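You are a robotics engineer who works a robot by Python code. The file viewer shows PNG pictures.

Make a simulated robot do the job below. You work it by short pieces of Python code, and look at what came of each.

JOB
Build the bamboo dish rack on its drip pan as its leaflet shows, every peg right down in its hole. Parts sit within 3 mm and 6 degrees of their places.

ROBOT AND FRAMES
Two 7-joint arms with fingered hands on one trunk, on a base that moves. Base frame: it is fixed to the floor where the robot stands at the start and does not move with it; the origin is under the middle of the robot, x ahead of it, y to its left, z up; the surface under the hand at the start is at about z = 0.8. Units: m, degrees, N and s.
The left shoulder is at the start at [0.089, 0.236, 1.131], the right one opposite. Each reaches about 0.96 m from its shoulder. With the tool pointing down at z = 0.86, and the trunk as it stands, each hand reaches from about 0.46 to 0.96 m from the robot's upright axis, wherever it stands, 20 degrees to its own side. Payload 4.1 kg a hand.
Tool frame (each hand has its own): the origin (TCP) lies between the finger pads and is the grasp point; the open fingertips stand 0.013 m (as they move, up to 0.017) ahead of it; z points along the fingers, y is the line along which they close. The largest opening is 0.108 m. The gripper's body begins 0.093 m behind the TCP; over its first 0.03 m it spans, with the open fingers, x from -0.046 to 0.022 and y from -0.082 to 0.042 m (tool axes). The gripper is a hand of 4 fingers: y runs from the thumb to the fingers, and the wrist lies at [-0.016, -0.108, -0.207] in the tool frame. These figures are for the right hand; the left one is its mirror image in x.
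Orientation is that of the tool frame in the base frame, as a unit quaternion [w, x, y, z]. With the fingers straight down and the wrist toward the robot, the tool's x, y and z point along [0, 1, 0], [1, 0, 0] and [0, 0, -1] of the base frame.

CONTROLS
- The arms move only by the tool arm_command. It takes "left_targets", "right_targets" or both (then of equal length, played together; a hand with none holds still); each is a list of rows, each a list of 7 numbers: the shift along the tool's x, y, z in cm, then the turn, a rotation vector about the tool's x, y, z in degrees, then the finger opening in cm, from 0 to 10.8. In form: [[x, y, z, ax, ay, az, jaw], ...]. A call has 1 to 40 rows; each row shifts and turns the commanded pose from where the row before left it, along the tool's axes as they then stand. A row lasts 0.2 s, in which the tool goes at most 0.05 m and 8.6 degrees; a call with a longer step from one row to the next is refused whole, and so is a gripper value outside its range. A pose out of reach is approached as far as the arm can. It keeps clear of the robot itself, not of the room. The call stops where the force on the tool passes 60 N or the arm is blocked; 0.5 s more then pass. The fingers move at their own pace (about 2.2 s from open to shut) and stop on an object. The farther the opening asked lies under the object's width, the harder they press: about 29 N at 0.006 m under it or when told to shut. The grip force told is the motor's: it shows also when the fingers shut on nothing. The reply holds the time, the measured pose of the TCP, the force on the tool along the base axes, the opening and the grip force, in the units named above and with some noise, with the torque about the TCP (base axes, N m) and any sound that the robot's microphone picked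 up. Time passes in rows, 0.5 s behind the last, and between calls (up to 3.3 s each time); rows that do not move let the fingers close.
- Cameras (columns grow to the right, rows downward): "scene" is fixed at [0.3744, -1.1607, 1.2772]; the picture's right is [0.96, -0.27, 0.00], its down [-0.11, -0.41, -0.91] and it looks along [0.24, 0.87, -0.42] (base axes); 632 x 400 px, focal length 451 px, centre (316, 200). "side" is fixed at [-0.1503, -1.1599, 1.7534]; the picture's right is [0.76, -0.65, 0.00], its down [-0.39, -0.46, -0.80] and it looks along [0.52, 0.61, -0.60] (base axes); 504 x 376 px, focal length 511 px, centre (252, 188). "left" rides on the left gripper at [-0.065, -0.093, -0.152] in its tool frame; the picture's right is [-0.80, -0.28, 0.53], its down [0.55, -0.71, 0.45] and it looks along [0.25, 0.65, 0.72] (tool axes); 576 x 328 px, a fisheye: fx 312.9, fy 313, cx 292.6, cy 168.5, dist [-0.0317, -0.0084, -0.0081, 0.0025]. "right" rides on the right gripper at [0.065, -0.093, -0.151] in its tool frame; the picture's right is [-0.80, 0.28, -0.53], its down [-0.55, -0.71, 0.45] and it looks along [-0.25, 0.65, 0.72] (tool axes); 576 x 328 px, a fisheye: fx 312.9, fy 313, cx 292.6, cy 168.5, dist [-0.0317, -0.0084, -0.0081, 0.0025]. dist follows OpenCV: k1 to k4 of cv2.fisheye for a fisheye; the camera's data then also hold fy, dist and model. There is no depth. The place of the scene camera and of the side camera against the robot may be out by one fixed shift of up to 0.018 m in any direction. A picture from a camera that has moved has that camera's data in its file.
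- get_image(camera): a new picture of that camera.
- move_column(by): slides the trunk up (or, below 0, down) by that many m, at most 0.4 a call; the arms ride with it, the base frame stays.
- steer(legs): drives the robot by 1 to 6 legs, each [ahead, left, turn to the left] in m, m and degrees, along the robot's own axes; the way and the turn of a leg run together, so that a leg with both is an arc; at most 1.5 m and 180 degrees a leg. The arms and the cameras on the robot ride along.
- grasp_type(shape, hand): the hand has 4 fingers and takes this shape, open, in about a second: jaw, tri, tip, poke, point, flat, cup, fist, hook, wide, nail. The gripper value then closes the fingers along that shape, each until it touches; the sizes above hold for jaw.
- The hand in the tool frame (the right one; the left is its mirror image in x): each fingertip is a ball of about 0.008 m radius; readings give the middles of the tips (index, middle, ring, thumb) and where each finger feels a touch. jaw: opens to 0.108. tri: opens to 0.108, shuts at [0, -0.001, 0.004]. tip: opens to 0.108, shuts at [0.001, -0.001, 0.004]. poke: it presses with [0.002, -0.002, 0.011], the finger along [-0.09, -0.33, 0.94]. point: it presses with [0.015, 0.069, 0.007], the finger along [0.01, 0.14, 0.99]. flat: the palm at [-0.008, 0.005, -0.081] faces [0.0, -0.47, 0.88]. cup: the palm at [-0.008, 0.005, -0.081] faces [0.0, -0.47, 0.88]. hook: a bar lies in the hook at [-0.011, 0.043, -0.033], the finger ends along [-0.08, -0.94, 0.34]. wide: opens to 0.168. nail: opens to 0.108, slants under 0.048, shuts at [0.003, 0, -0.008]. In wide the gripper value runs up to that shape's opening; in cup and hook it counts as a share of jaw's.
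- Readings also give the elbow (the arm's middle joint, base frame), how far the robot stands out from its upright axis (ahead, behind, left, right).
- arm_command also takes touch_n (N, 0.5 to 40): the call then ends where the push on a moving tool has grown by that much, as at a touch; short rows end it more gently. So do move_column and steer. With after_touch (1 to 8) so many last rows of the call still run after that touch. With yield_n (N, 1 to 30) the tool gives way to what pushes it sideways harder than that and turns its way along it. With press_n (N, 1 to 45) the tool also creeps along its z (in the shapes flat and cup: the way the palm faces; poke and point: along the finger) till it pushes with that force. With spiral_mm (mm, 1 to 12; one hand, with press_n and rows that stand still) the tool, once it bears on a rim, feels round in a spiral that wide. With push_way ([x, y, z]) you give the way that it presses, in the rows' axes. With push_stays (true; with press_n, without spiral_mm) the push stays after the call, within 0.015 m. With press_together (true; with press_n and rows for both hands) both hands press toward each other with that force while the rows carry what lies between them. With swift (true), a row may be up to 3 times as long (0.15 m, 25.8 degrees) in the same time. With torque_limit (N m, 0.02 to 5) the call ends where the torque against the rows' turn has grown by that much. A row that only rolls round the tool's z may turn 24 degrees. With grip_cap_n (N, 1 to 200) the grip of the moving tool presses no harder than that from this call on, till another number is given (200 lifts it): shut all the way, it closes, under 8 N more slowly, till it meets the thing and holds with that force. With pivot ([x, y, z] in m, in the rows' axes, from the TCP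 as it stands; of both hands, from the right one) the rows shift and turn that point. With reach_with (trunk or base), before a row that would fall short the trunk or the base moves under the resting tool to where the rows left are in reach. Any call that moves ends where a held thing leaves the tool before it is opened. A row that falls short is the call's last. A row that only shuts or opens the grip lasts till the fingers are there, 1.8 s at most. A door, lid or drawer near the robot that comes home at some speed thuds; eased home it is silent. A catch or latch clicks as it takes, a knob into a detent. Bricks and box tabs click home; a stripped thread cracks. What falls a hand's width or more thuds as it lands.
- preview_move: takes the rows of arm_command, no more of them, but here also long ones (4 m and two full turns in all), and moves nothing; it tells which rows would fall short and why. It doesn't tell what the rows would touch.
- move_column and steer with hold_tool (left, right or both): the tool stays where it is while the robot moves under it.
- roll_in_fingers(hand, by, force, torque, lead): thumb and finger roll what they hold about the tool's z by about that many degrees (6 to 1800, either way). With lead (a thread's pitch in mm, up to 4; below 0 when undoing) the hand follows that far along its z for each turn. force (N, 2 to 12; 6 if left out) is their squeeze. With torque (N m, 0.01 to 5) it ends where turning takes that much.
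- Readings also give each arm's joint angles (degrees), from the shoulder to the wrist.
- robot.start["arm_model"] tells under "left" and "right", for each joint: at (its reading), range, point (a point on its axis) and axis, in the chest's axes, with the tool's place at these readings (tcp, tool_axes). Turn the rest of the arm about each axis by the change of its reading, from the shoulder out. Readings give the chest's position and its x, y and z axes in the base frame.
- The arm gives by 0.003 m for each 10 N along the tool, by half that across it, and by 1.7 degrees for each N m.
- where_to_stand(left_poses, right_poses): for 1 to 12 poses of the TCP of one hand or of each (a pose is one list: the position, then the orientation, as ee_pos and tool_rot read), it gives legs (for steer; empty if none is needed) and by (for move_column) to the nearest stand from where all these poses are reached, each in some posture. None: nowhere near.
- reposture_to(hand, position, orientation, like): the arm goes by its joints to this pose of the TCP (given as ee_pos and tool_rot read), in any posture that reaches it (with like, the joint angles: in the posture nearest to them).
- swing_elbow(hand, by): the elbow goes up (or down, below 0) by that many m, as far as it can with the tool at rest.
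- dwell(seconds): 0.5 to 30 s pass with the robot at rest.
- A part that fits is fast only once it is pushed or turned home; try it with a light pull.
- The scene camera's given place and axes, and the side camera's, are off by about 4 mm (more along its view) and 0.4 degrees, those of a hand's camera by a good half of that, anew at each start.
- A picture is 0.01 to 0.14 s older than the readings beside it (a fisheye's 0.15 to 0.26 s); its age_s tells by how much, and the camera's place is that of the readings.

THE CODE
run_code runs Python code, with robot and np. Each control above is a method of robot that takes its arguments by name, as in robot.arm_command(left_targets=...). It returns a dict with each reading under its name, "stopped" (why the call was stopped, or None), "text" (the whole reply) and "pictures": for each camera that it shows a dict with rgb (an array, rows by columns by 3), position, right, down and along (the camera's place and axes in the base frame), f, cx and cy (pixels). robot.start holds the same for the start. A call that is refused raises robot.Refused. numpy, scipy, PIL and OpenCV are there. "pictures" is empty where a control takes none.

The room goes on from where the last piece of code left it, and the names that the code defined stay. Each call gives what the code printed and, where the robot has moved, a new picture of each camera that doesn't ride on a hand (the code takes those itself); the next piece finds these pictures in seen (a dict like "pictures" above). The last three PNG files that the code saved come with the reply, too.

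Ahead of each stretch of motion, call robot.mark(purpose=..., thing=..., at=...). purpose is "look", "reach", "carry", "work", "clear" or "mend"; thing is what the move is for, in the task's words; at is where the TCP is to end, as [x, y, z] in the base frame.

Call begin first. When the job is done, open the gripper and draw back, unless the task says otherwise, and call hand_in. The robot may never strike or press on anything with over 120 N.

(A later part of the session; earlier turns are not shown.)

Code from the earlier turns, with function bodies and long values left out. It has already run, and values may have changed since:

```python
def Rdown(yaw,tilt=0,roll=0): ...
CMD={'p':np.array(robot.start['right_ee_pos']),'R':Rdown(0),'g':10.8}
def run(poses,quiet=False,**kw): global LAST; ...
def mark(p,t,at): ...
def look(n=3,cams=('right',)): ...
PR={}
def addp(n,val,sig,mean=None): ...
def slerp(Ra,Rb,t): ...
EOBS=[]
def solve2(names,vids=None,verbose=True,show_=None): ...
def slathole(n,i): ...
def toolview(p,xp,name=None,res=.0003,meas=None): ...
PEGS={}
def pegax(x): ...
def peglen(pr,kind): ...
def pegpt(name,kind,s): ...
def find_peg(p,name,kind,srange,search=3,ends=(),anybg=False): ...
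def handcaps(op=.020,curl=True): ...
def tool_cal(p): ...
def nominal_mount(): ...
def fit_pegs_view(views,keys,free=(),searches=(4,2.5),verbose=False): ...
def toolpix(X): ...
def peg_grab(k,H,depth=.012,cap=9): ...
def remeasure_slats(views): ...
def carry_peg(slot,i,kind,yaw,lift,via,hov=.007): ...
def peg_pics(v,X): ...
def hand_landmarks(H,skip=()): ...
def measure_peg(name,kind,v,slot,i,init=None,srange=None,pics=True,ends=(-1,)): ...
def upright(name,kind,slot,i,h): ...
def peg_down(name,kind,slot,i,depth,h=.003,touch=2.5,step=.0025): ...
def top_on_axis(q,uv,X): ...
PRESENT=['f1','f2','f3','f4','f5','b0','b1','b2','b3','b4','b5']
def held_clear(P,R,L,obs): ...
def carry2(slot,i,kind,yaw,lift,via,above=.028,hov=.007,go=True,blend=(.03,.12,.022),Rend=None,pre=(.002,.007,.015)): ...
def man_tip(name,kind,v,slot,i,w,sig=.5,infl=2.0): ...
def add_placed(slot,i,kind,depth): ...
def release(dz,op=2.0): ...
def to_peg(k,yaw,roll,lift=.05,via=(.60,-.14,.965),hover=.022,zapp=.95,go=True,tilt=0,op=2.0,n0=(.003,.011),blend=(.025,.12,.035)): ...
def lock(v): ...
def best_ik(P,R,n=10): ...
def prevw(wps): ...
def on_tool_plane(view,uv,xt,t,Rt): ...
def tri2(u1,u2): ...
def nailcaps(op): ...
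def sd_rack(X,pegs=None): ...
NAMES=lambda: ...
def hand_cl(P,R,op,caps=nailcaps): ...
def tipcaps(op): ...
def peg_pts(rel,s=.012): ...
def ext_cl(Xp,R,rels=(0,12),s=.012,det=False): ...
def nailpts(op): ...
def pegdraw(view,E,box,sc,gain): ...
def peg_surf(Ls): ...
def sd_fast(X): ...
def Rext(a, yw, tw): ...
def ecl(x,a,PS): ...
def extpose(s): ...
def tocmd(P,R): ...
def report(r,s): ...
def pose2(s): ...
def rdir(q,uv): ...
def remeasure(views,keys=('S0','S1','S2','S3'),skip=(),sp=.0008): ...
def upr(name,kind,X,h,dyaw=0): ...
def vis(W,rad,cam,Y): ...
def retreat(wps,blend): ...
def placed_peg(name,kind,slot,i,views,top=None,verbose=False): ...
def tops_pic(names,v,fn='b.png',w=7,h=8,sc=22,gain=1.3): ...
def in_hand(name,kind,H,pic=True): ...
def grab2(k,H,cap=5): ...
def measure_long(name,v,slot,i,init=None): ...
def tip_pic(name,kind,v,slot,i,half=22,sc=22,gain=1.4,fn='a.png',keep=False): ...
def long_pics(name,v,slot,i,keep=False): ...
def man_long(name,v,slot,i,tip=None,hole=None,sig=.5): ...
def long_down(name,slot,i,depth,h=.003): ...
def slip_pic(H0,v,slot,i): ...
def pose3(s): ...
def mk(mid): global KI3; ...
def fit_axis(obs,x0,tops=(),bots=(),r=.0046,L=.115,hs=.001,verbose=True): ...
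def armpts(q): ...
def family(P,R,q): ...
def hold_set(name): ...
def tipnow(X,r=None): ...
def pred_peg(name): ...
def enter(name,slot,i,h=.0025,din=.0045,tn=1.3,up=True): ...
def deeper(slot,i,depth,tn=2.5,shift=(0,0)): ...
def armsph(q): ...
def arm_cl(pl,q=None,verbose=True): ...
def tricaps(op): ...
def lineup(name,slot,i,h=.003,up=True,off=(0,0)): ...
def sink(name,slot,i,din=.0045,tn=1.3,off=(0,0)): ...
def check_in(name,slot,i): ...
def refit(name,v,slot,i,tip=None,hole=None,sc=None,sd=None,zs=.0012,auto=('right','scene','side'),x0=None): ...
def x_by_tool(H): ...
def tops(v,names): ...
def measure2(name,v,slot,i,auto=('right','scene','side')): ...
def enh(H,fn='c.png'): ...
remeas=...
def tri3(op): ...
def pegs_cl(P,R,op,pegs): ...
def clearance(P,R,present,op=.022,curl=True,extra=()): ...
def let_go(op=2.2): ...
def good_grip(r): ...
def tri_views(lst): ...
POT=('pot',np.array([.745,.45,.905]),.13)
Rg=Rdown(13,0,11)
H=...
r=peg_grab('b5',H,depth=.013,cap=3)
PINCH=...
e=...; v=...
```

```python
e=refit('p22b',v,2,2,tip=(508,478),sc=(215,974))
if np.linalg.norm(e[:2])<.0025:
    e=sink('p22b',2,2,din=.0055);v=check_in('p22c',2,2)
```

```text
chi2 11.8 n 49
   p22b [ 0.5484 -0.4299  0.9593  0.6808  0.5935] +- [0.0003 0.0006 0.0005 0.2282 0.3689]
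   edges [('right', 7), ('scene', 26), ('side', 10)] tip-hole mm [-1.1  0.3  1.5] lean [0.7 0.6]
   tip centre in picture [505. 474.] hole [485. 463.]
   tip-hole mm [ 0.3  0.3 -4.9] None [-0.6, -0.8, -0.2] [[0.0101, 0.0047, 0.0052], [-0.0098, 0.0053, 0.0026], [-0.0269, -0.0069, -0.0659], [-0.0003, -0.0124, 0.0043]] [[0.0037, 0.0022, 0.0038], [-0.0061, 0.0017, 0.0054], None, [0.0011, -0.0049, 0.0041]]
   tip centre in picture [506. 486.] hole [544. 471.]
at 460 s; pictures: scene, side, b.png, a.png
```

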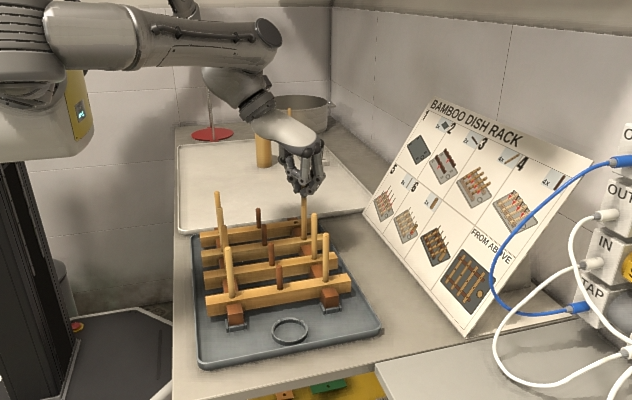

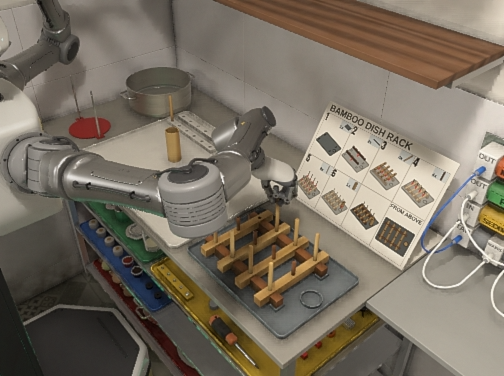

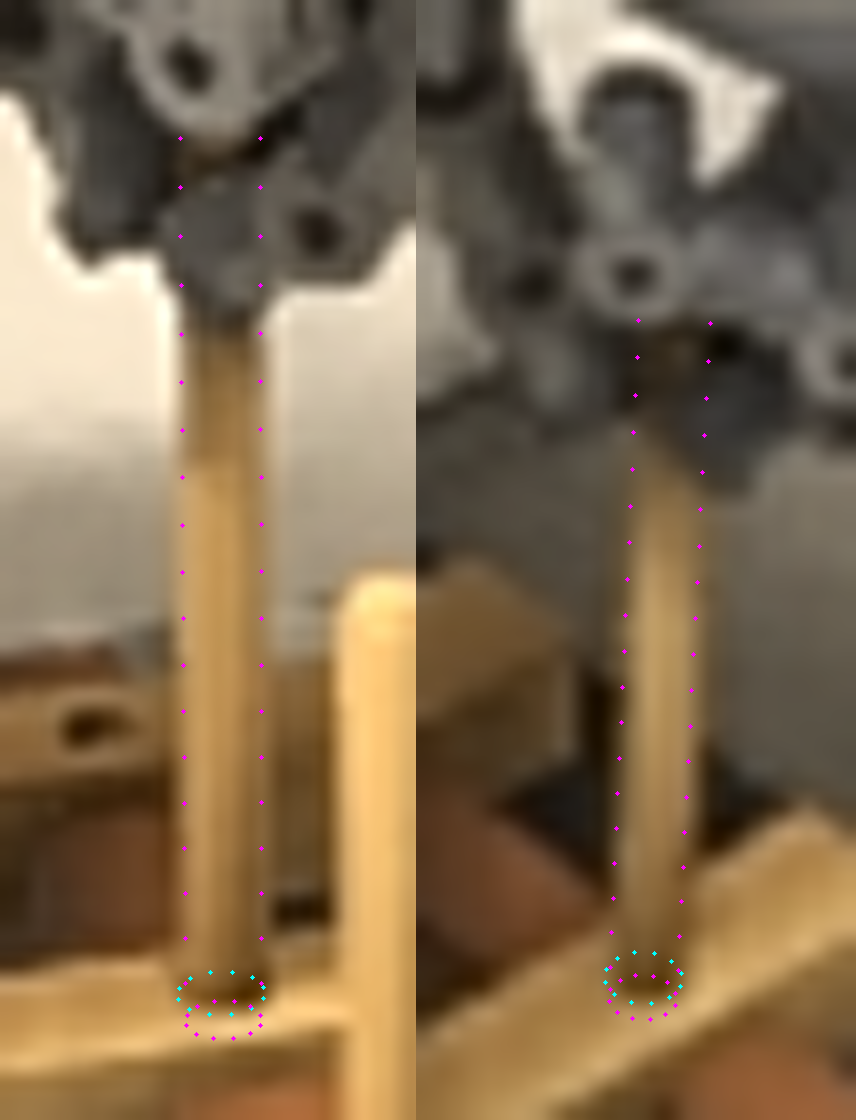

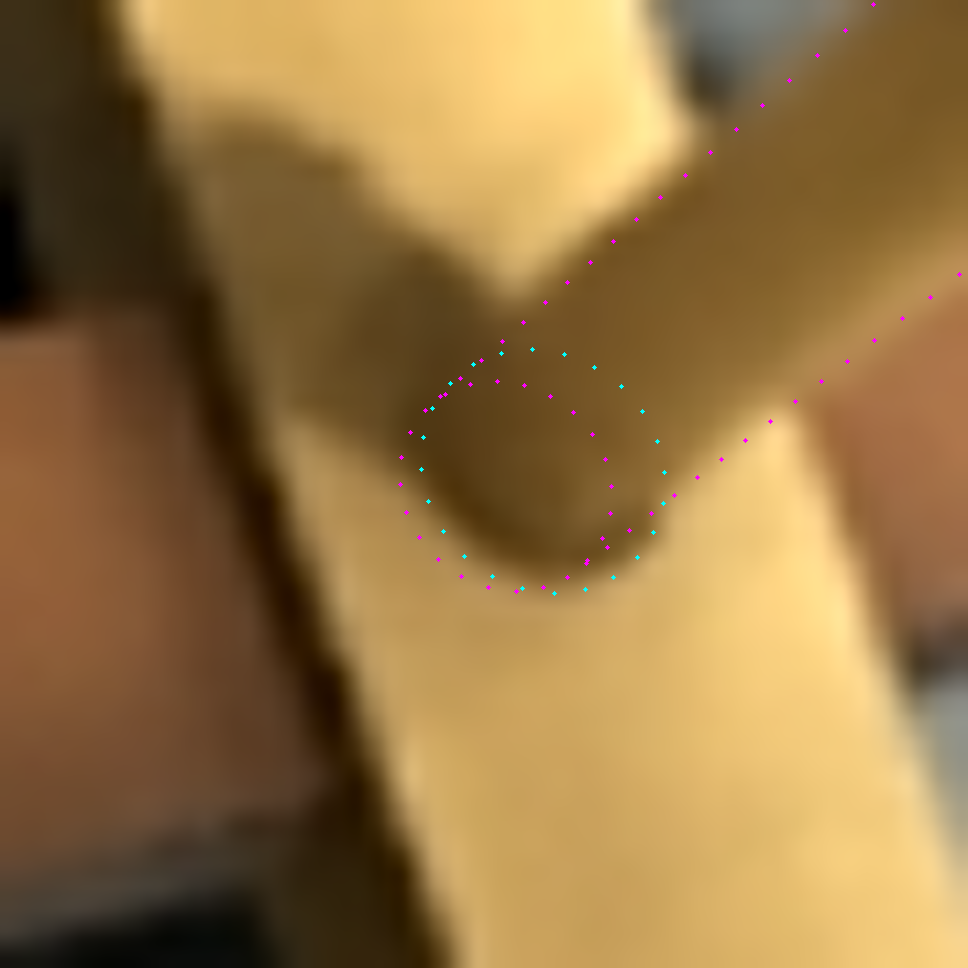

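```python
e=deeper(2,2,.034,tn=2.0,shift=(-.0012,-.0008))
ok=False;v=None
if -e[2]>.026: ok=let_go()
if ok:
    add_placed(2,2,'L',.029);PINCH=np.array([-.0006,.0012,.004])
    v=to_peg('f5',-12,10,lift=.066,via=(.64,-.06,1.0),hover=.020,zapp=.975,op=2.2,n0=(.003,.012,.028),blend=(.02,.12,.035))
    if isinstance(v,dict):
        H=lock(v);tops(v,['q02','q12','q22'])
```

```text
tip-hole mm [ -0.7   0.2 -26.2] stopped in row 9 (right hand): the force on the tool changed by as much as was asked; the commanded pose now lies on the row's line, as far along as the tool got [0.8, -0.6, -0.3] [[0.0104, 0.0044, 0.0061], [-0.0098, 0.0053, 0.0026], [-0.0269, -0.0069, -0.0659], [0.0002, -0.0116, 0.0031]] [[0.0048, 0.0022, 0.0046], [-0.0037, 0.0019, 0.0064], None, [0.001, -0.0046, 0.0045]]
   pressed None [-0.2, -0.9, 0.6] [[0.0104, 0.0044, 0.0061], [-0.0098, 0.0053, 0.0026], [-0.0269, -0.0069, -0.0659], [0.0009, -0.0117, 0.0034]] [[0.005, 0.0022, 0.0041], [-0.0054, 0.0013, 0.0047], None, [0.0007, -0.0049, 0.0041]]
   opened None [-0.5, -0.2, 0.8] 0.0232 [[0.0087, 0.0192, 0.0042], [-0.009, 0.0185, 0.0033], [-0.0274, -0.0085, -0.0602], [-0.0009, -0.0196, 0.003]] None
rows 23 min clearance on the way 29.8 q12 at grip (np.float64(0.17710766546682508), 'cup')
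23 rows: every row is in reach
right fingertips at the last pose, as now bent (base frame): [[0.695, 0.281, 0.94], [0.691, 0.263, 0.937], [0.659, 0.241, 0.997], [0.655, 0.279, 0.94]]
t 471.2 stopped: None | ee_pos=[0.6739, 0.2757, 0.9427] contact_force=[-1.2, 0.7, 0.2] wrist_torque=[-0.01, -0.01, -0.02] gripper_width=0.0232 finger_force=0.1 joint angles=[100.2, -1.4, -71.7, 45.0, -121.5, 76.0, -95.0] elbow=[0.4381, -0.067, 1.1762]
    ["right joints allow a turn about the tool's z of: [20.0, -60.0]", 'stops so far: 1, the hardest at 78 N']
    err mm [-4.3  1.8 -1.3] deg [0.21 0.13 0.04]
['f5']
chi2 19.0 n 23
   v316 [ 0.0009  0.0012  0.0003  0.027  -0.0241  0.0108] +- [0.0004 0.0005 0.0011 0.0846 0.0854 0.0873]
chi2 19.0 n 23
   v316 [ 0.0008  0.0013  0.0002  0.037  -0.0278  0.0189] +- [0.0004 0.0005 0.0012 0.0847 0.0853 0.0873]
tool by camera - measured mm [-1.  -1.3  0.5] cmd [-5.3  0.4 -0.9]
   q02 [ 0.5481 -0.572   0.9292 -0.7507 -0.2945]
   q12 [ 0.5491 -0.5017  0.9296 -0.0456  0.0814]
   q22 [ 0.5483 -0.4316  0.9292  0.2941  0.9548]
at 471 s; pictures: scene, side, a.png, b.png
```

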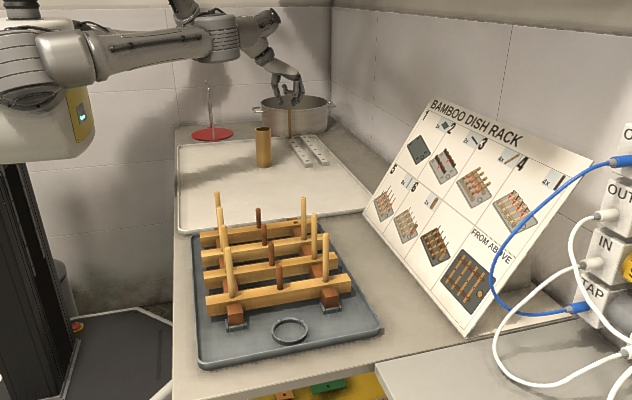

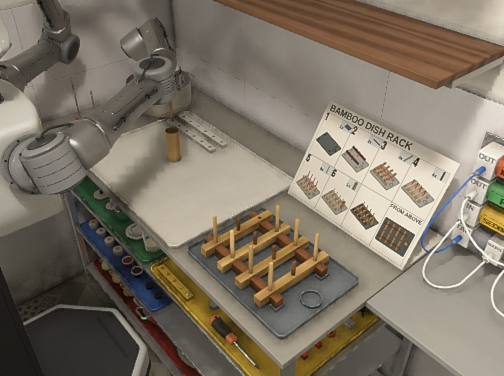

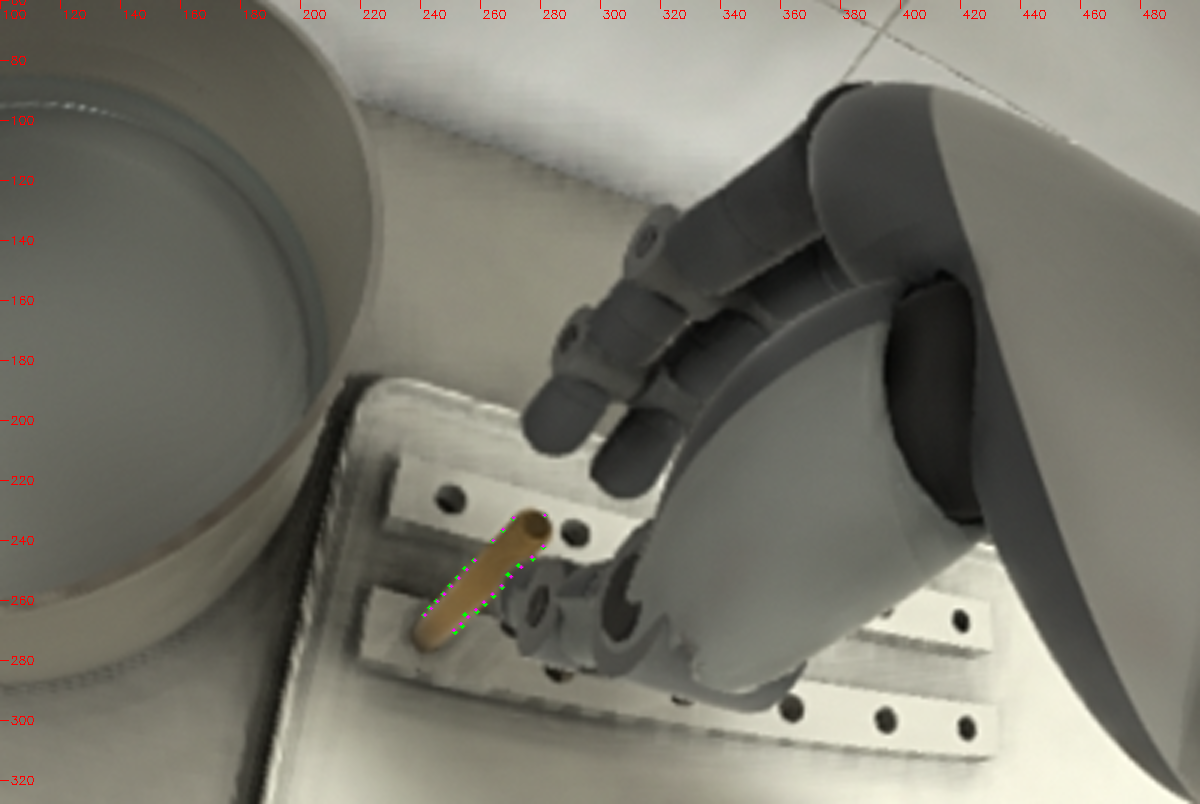

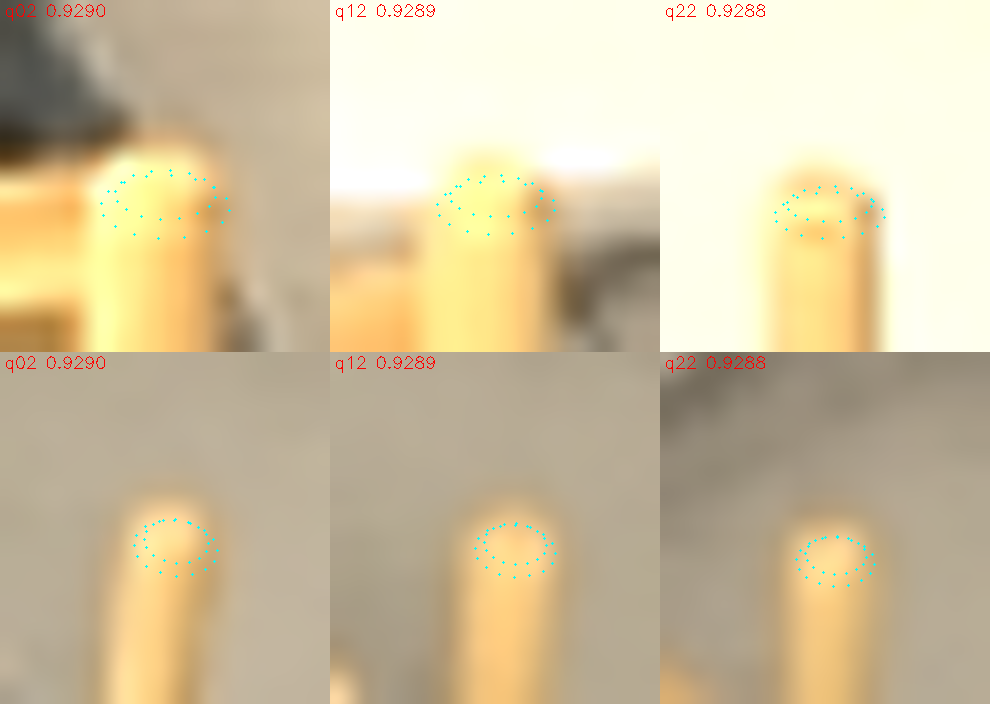

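```python
VS=v;remeasure([v['scene'],v['side']],keys=('S3',))
r=peg_grab('f5',H,depth=.013,cap=3)
if r is not None and good_grip(r):
    PRESENT.remove('f5');PINCH=np.array([.0005,.0015,.0038])
    v=carry2(3,2,'L',-38,.062,[.655,-.02,1.0],above=.04,hov=.0085,blend=(.03,.12,.025))
    if isinstance(v,dict): e=measure2('p32b',v,3,2)
```

```text
scene ('S3', 2) [295.6 222.5] 0.38 [-0.4 -0.4  0. ]
   side ('S3', 2) [259.6 217.8] 0.40 [-0.4 -1.1  0. ]
chi2 34.7 n 103
   S3 [  0.4738  -0.3621   0.8429  -0.0038   0.0194 -89.7246] +- [0.0005 0.0006 0.0002 0.03   0.03   0.2864]
move [  5.3  -0.4 -32.1]
t 474.2 stopped: None | ee_pos=[0.6809, 0.2759, 0.9112] contact_force=[-0.1, -1.0, 0.2] wrist_torque=[-0.02, 0.04, -0.02] gripper_width=0.0 finger_force=3.2 joint angles=[99.3, -2.6, -76.1, 42.7, -119.6, 72.1, -94.3] elbow=[0.4356, -0.0598, 1.159]
    ["right joints allow a turn about the tool's z of: [20.0, -60.0]", 'stops so far: 1, the hardest at 78 N']
    err mm [-2.6  2.4 -0.7] deg [0.05 0.15 0.03]
[[0.0092, 0.0058, 0.0046], [-0.0104, 0.0062, 0.0043], [-0.0261, -0.0058, -0.0639], [0.0011, -0.0105, 0.0032]] [[0.0051, 0.0027, 0.004], [-0.0046, 0.0031, 0.0087], None, [0.0005, -0.0058, 0.0039]]
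rows 23 peg clearance 60.7 q22 hand 46.5 q22 hand at bottom (np.float64(0.018534830043512203), 'q22')
23 rows: every row is in reach
right fingertips at the last pose, as now bent (base frame): [[0.556, -0.356, 0.953], [0.545, -0.371, 0.95], [0.517, -0.386, 1.015], [0.538, -0.353, 0.953]]
t 480.7 stopped: None | ee_pos=[0.5454, -0.3603, 0.9569] contact_force=[0.5, -0.5, 0.1] wrist_torque=[0.0, -0.02, -0.03] gripper_width=0.0 finger_force=2.9 joint angles=[82.5, 92.5, -78.2, 122.3, -115.4, 72.6, -83.5] elbow=[0.2172, -0.584, 1.2381]
    ["right joints allow a turn about the tool's z of: [290.0, -50.0]", 'stops so far: 1, the hardest at 78 N']
    err mm [-1.5  1.4 -0.2] deg [0.06 0.07 0.06]
[[0.0098, 0.0063, 0.0051], [-0.0103, 0.0054, 0.0047], [-0.0264, -0.0073, -0.0659], [0.0013, -0.0097, 0.0027]] [[0.0046, 0.0032, 0.0037], [-0.004, 0.003, 0.0041], None, [0.0009, -0.0044, 0.0036]]
chi2 23.7 n 60
   p32b [ 0.5483 -0.3612  0.9647  1.2986 -8.4543] +- [0.0005 0.0008 0.001  0.4146 0.7493]
   landmarks 0 edges [('right', 9), ('scene', 33), ('side', 18)] tip-hole mm [-3.  17.4  8.1] lean [ 1.3 -8.5]
   tip centre in picture [499. 494.] hole [824. 398.]
at 481 s; pictures: scene, side, b.png, a.png
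```

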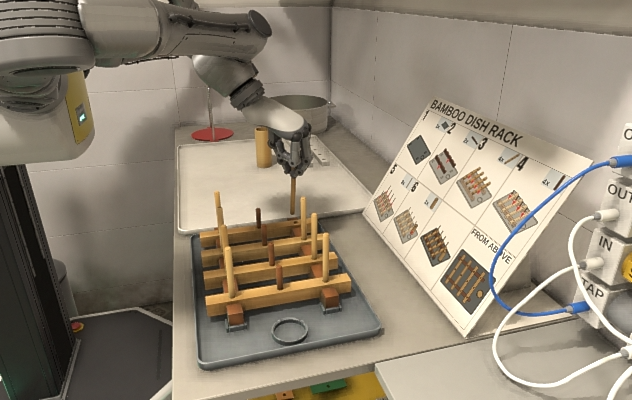

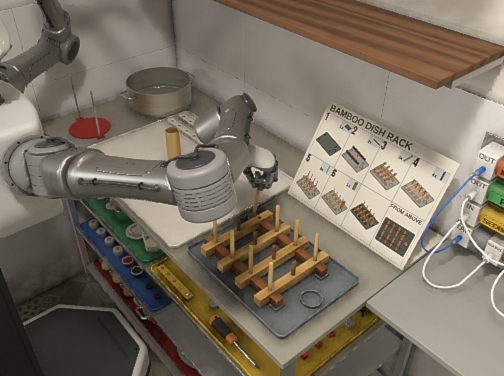

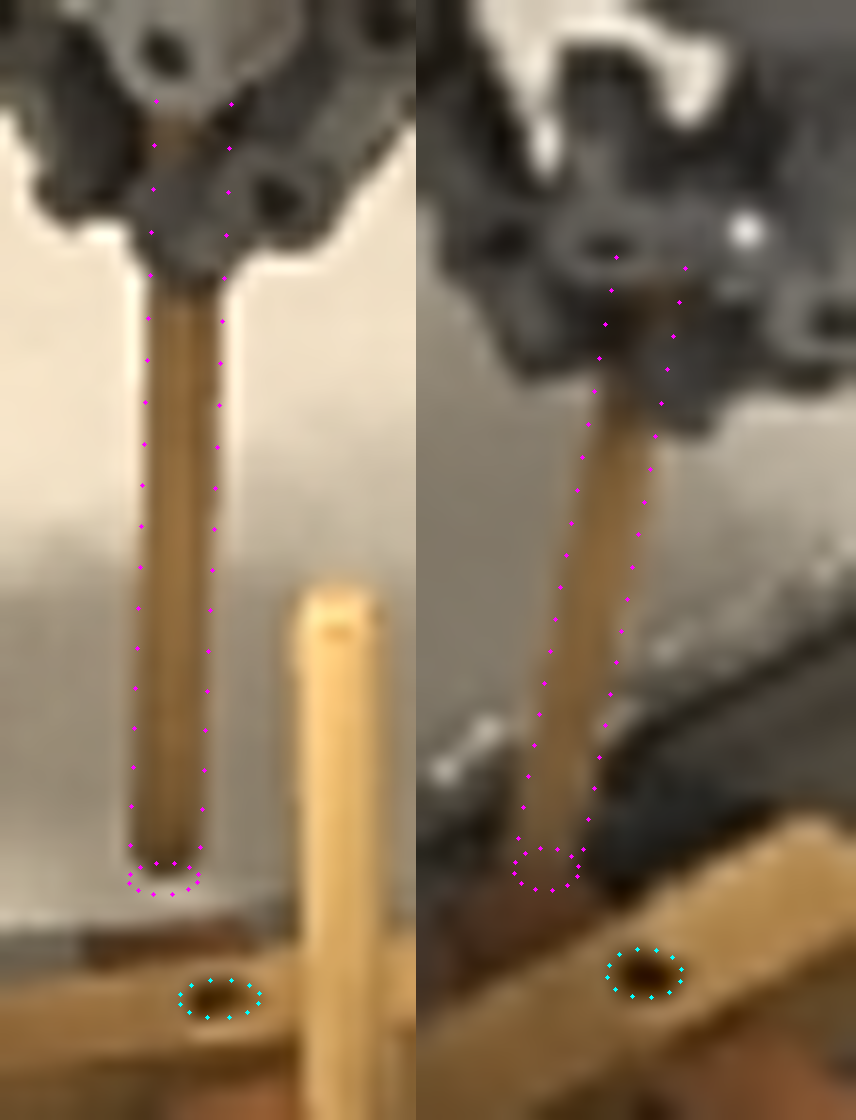

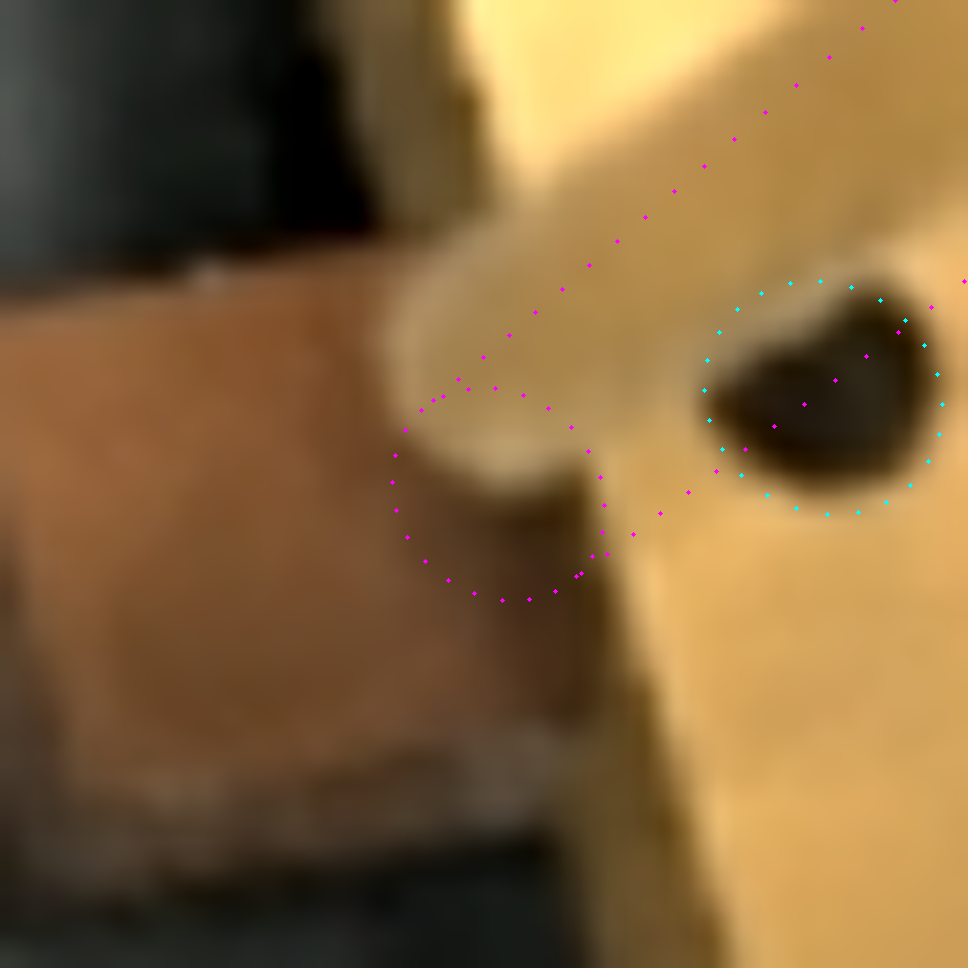

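```python
r=robot.dwell(seconds=1.0);LAST=r;print(r['right_fingertips'],r.get('right_touch'),r['right_finger_force'])
xp=PR['p32b'].copy();v=look(4,('right','scene','side'))
addp('p32c',xp,[.0012,.0012,.001,4,4]);PEGS['p32c']=(0,0,'L');ids=[p['id'] for p in v.values()]
addp('v%d'%v['right']['id'],np.zeros(6),[.0012]*3+[.09]*3)
for s in(4,3,2):
    EOBS[:]=[o for o in EOBS if o['tag']!='p32c']
    for c in('scene','side'):
        o=find_peg(v[c],'p32c','L',(.025,.108),max(1.3,s*.55),ends=(),anybg=False)
        if o is not None: EOBS.append(o)
    solve2(['p32c'],ids,s==2)
print('tip-hole',np.round((pegpt('p32c','L',None)(PR)-slathole('S3',2)(PR))*1000,1))
long_pics('p32c',v,3,2)
```

```text
[[0.0098, 0.0063, 0.0051], [-0.0103, 0.0054, 0.0047], [-0.0264, -0.0073, -0.0659], [0.0013, -0.0097, 0.0027]] [[0.0052, 0.0028, 0.0043], [-0.0041, 0.003, 0.0042], None, [0.0013, -0.0035, 0.0042]] 3.3
chi2 16.9 n 49
   p32c [ 0.5477 -0.3615  0.9646 -1.1332 -8.2043] +- [0.0006 0.001  0.001  0.5504 0.9588]
tip-hole [ 1.1 16.6  7.9]
   tip centre in picture [507. 478.] hole [842. 481.]
at 482 s; pictures: scene, side, b.png, a.png
```

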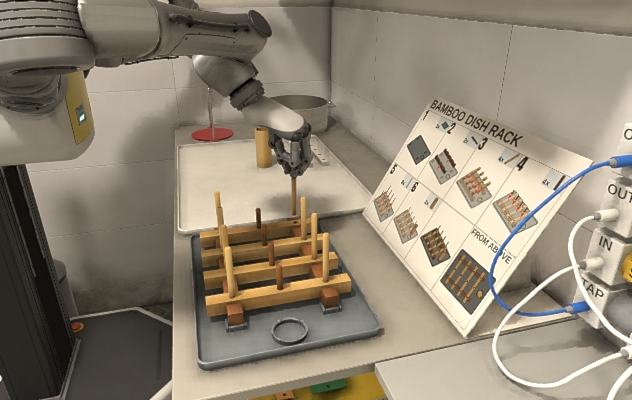

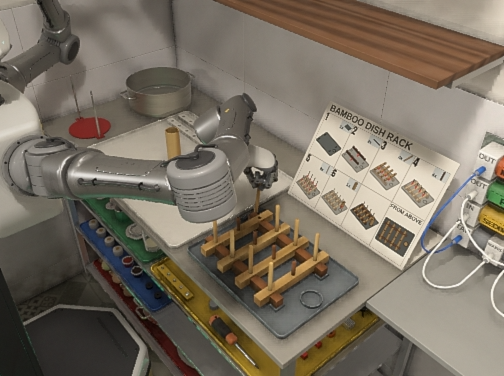

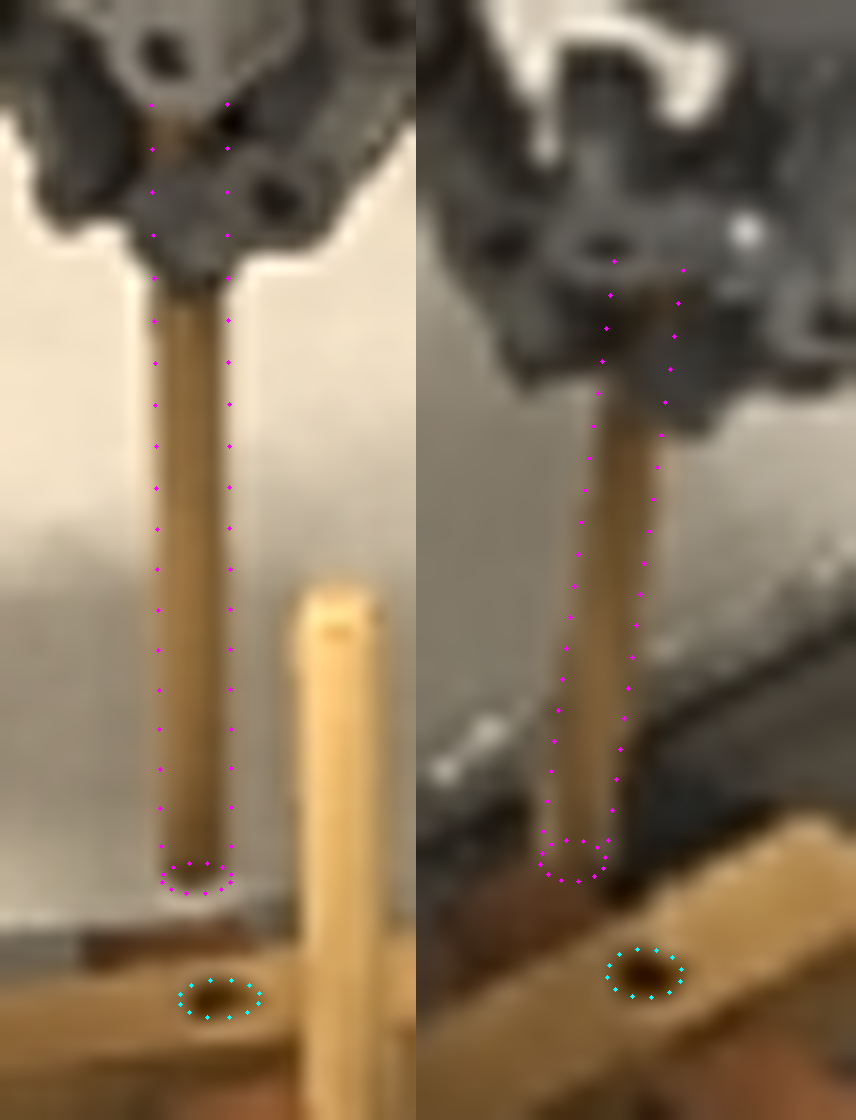

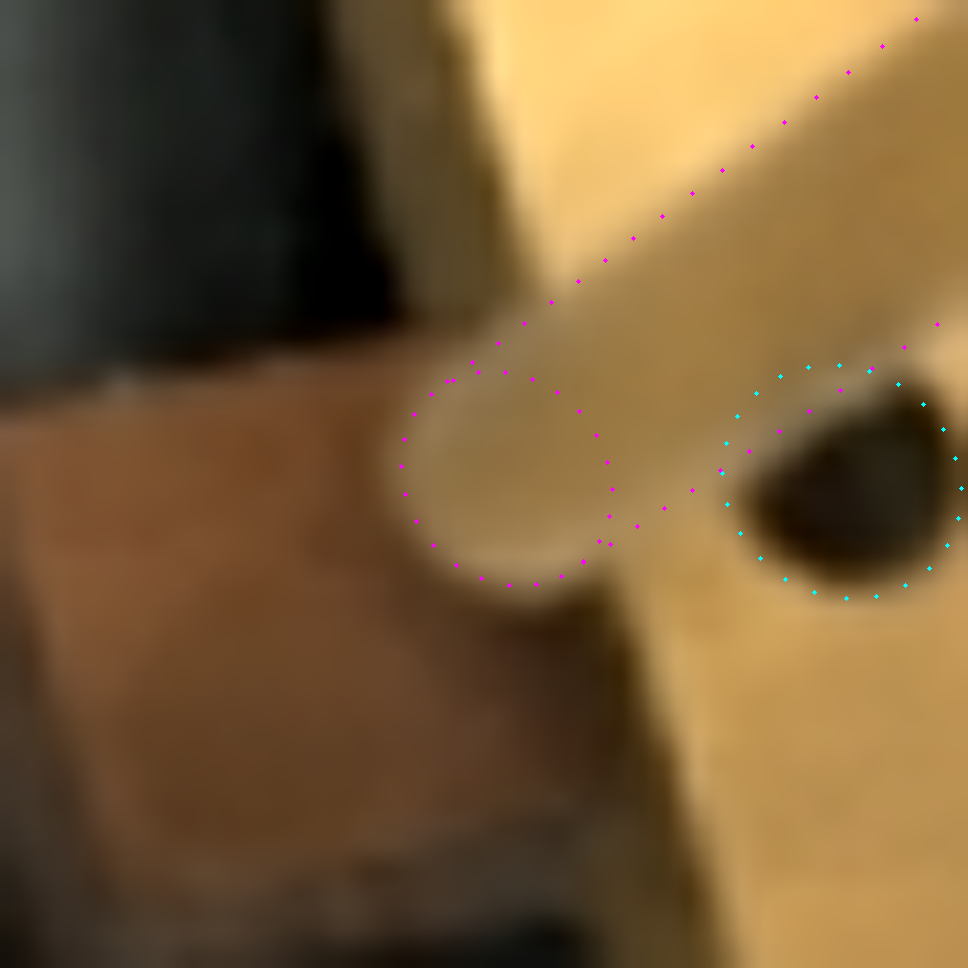

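```python
e=refit('p32c',v,3,2,tip=(507,482),hole=(848,478),sc=(194,872))
def lineup2(name,slot,i,h=.0035,n=6,still=5):
    X=slathole('S%d'%slot,i)(PR);hold_set(name);p0,R0=CMD['p'].copy(),CMD['R'];gg=CMD['g']
    P,R=upright(name,'L',slot,i,h);mark('carry','long light peg to its hole',P)
    print('   hand clearance',hand_cl(P-[0,0,.04],R,.022,tri3))
    s=(1-np.cos(np.pi*np.arange(1,n+1)/n))/2
    r=run([(p0+(P-p0)*[a,a,a*a],slerp(R0,R,a),gg) for a in s]+[(P,R,gg)]*still,quiet=True);e=tipnow(X);print('   lined up, tip-hole by the arm mm',np.round(e*1000,1),r['stopped'],r['right_contact_force'],r['right_fingertips'],r.get('right_touch'))
    return look(4,('right','scene','side'))
if np.linalg.norm(e[:2])<.02 and .005<e[2]<.012:
    v=lineup2('p32c',3,2,h=.004);e=remeas('p32d',v,3,2)
```

```text
chi2 29.7 n 65
   p32c [ 0.547  -0.363   0.9649 -1.3749 -9.1176] +- [0.0003 0.0006 0.0005 0.2336 0.3936]
   edges [('right', 10), ('scene', 33), ('side', 16)] tip-hole mm [ 0.9 17.   8.5] lean [-1.4 -9.1]
   tip centre in picture [512. 484.] hole [850. 485.]
   hand clearance (np.float64(0.028101356047076163), 'q22', array([-0.031,  0.024, -0.04 ]))
   lined up, tip-hole by the arm mm [-0.6 -1.   3.1] None [0.3, 0.3, 0.0] [[0.0098, 0.0063, 0.0051], [-0.0103, 0.0054, 0.0047], [-0.0264, -0.0073, -0.0659], [0.0013, -0.0097, 0.0027]] [[0.0053, 0.0025, 0.0041], [-0.0042, 0.0038, 0.0049], None, [0.0009, -0.0023, 0.0034]]
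chi2 17.3 n 68
   p32d [ 0.5487 -0.3617  0.961   0.5828  0.5325] +- [0.0004 0.0007 0.001  0.3063 0.5758]
   landmarks 0 edges [('right', 13), ('scene', 37), ('side', 18)] tip-hole mm [-1.2 -1.1  3.1] lean [0.6 0.5]
   tip centre in picture [496. 479.] hole [429. 478.]
at 484 s; pictures: scene, side, b.png, a.png
```

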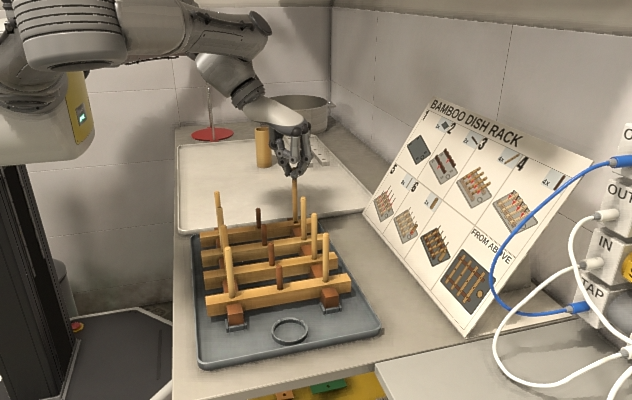

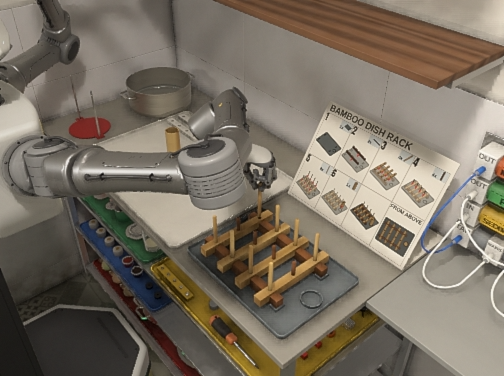

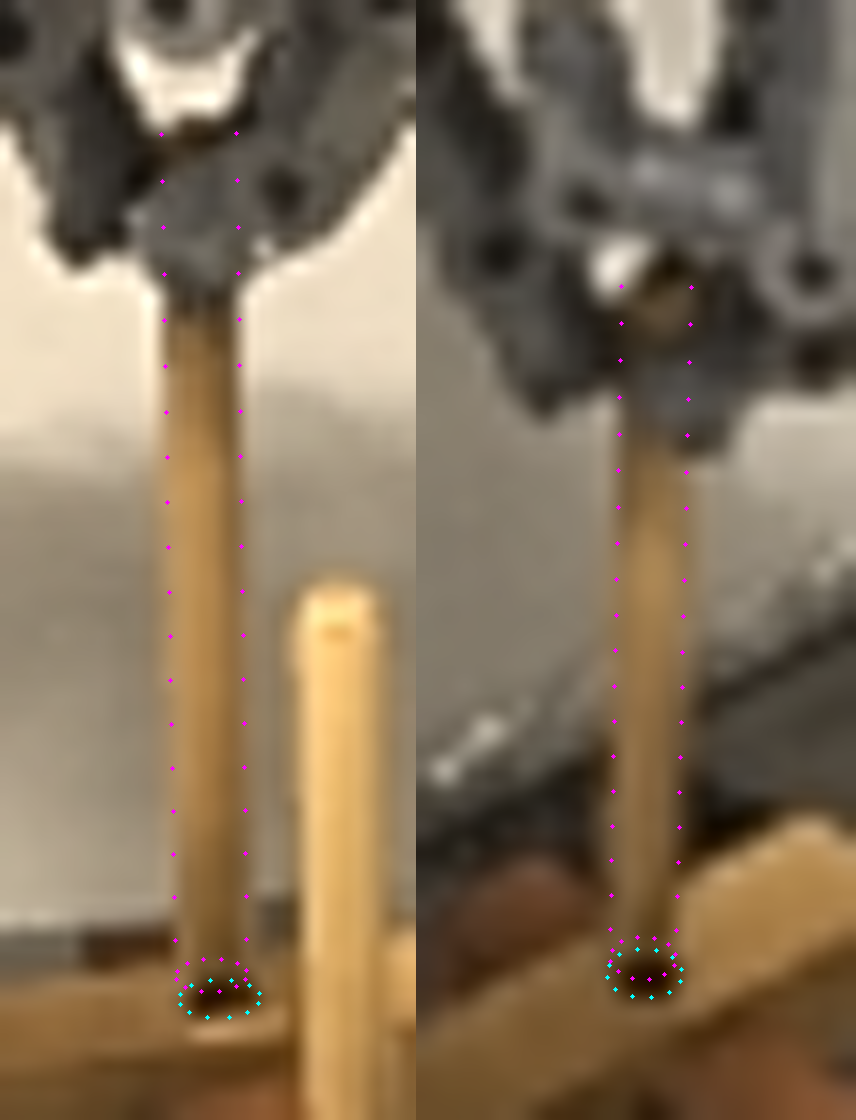

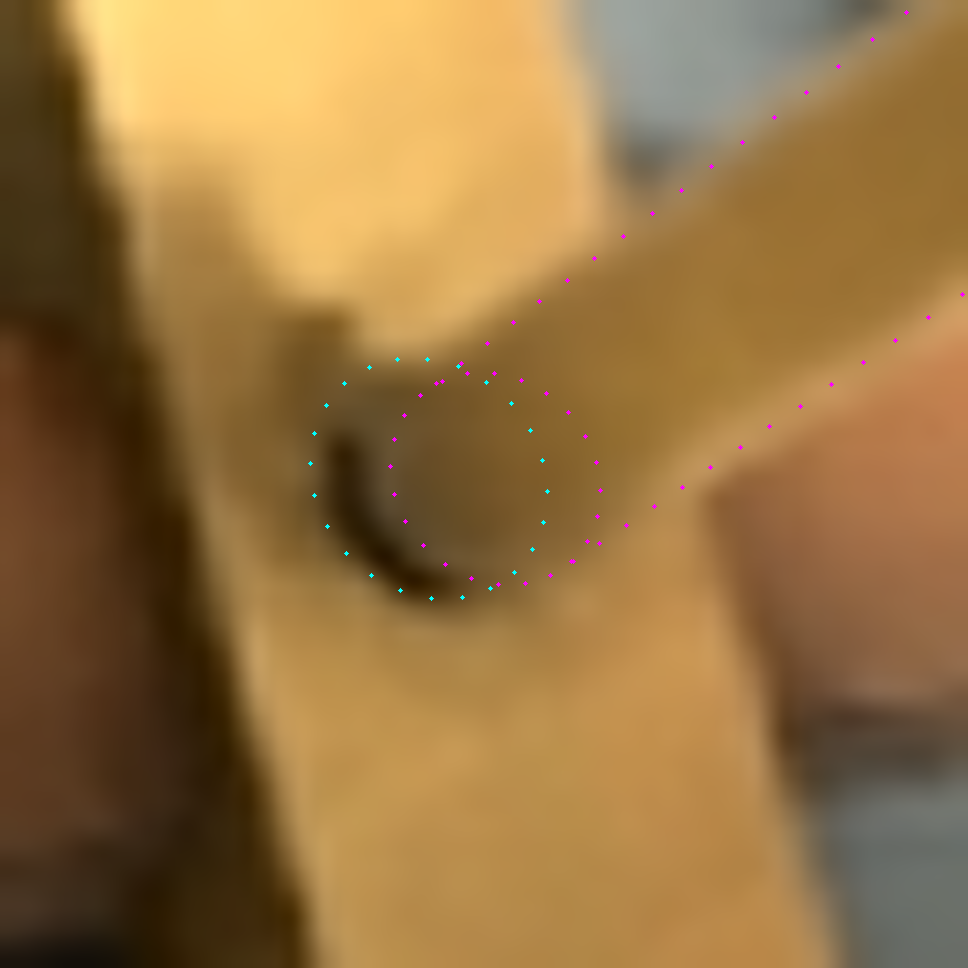

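```python
e=refit('p32d',v,3,2,tip=(476,478),hole=(437,492),sc=(212,970))
if np.linalg.norm(e[:2])<.0025:
    e=sink('p32d',3,2,din=.005);v=check_in('p32e',3,2)
```

```text
chi2 23.0 n 71
   p32d [ 0.5488 -0.3616  0.9612  0.4054  0.0716] +- [0.0003 0.0006 0.0004 0.2389 0.3783]
   edges [('right', 13), ('scene', 35), ('side', 17)] tip-hole mm [-0.8 -0.1  3.3] lean [0.4 0.1]
   tip centre in picture [479. 483.] hole [436. 490.]
   tip-hole mm [ 0.8  1.5 -4.6] None [-0.6, -0.3, -0.1] [[0.0098, 0.0063, 0.0051], [-0.0103, 0.0054, 0.0047], [-0.0264, -0.0073, -0.0659], [0.0013, -0.0097, 0.0027]] [[0.0056, 0.0032, 0.0042], [-0.0043, 0.0034, 0.0043], None, [0.0013, -0.0043, 0.0041]]
   tip centre in picture [498. 491.] hole [569. 482.]
at 487 s; pictures: scene, side, b.png, a.png
```

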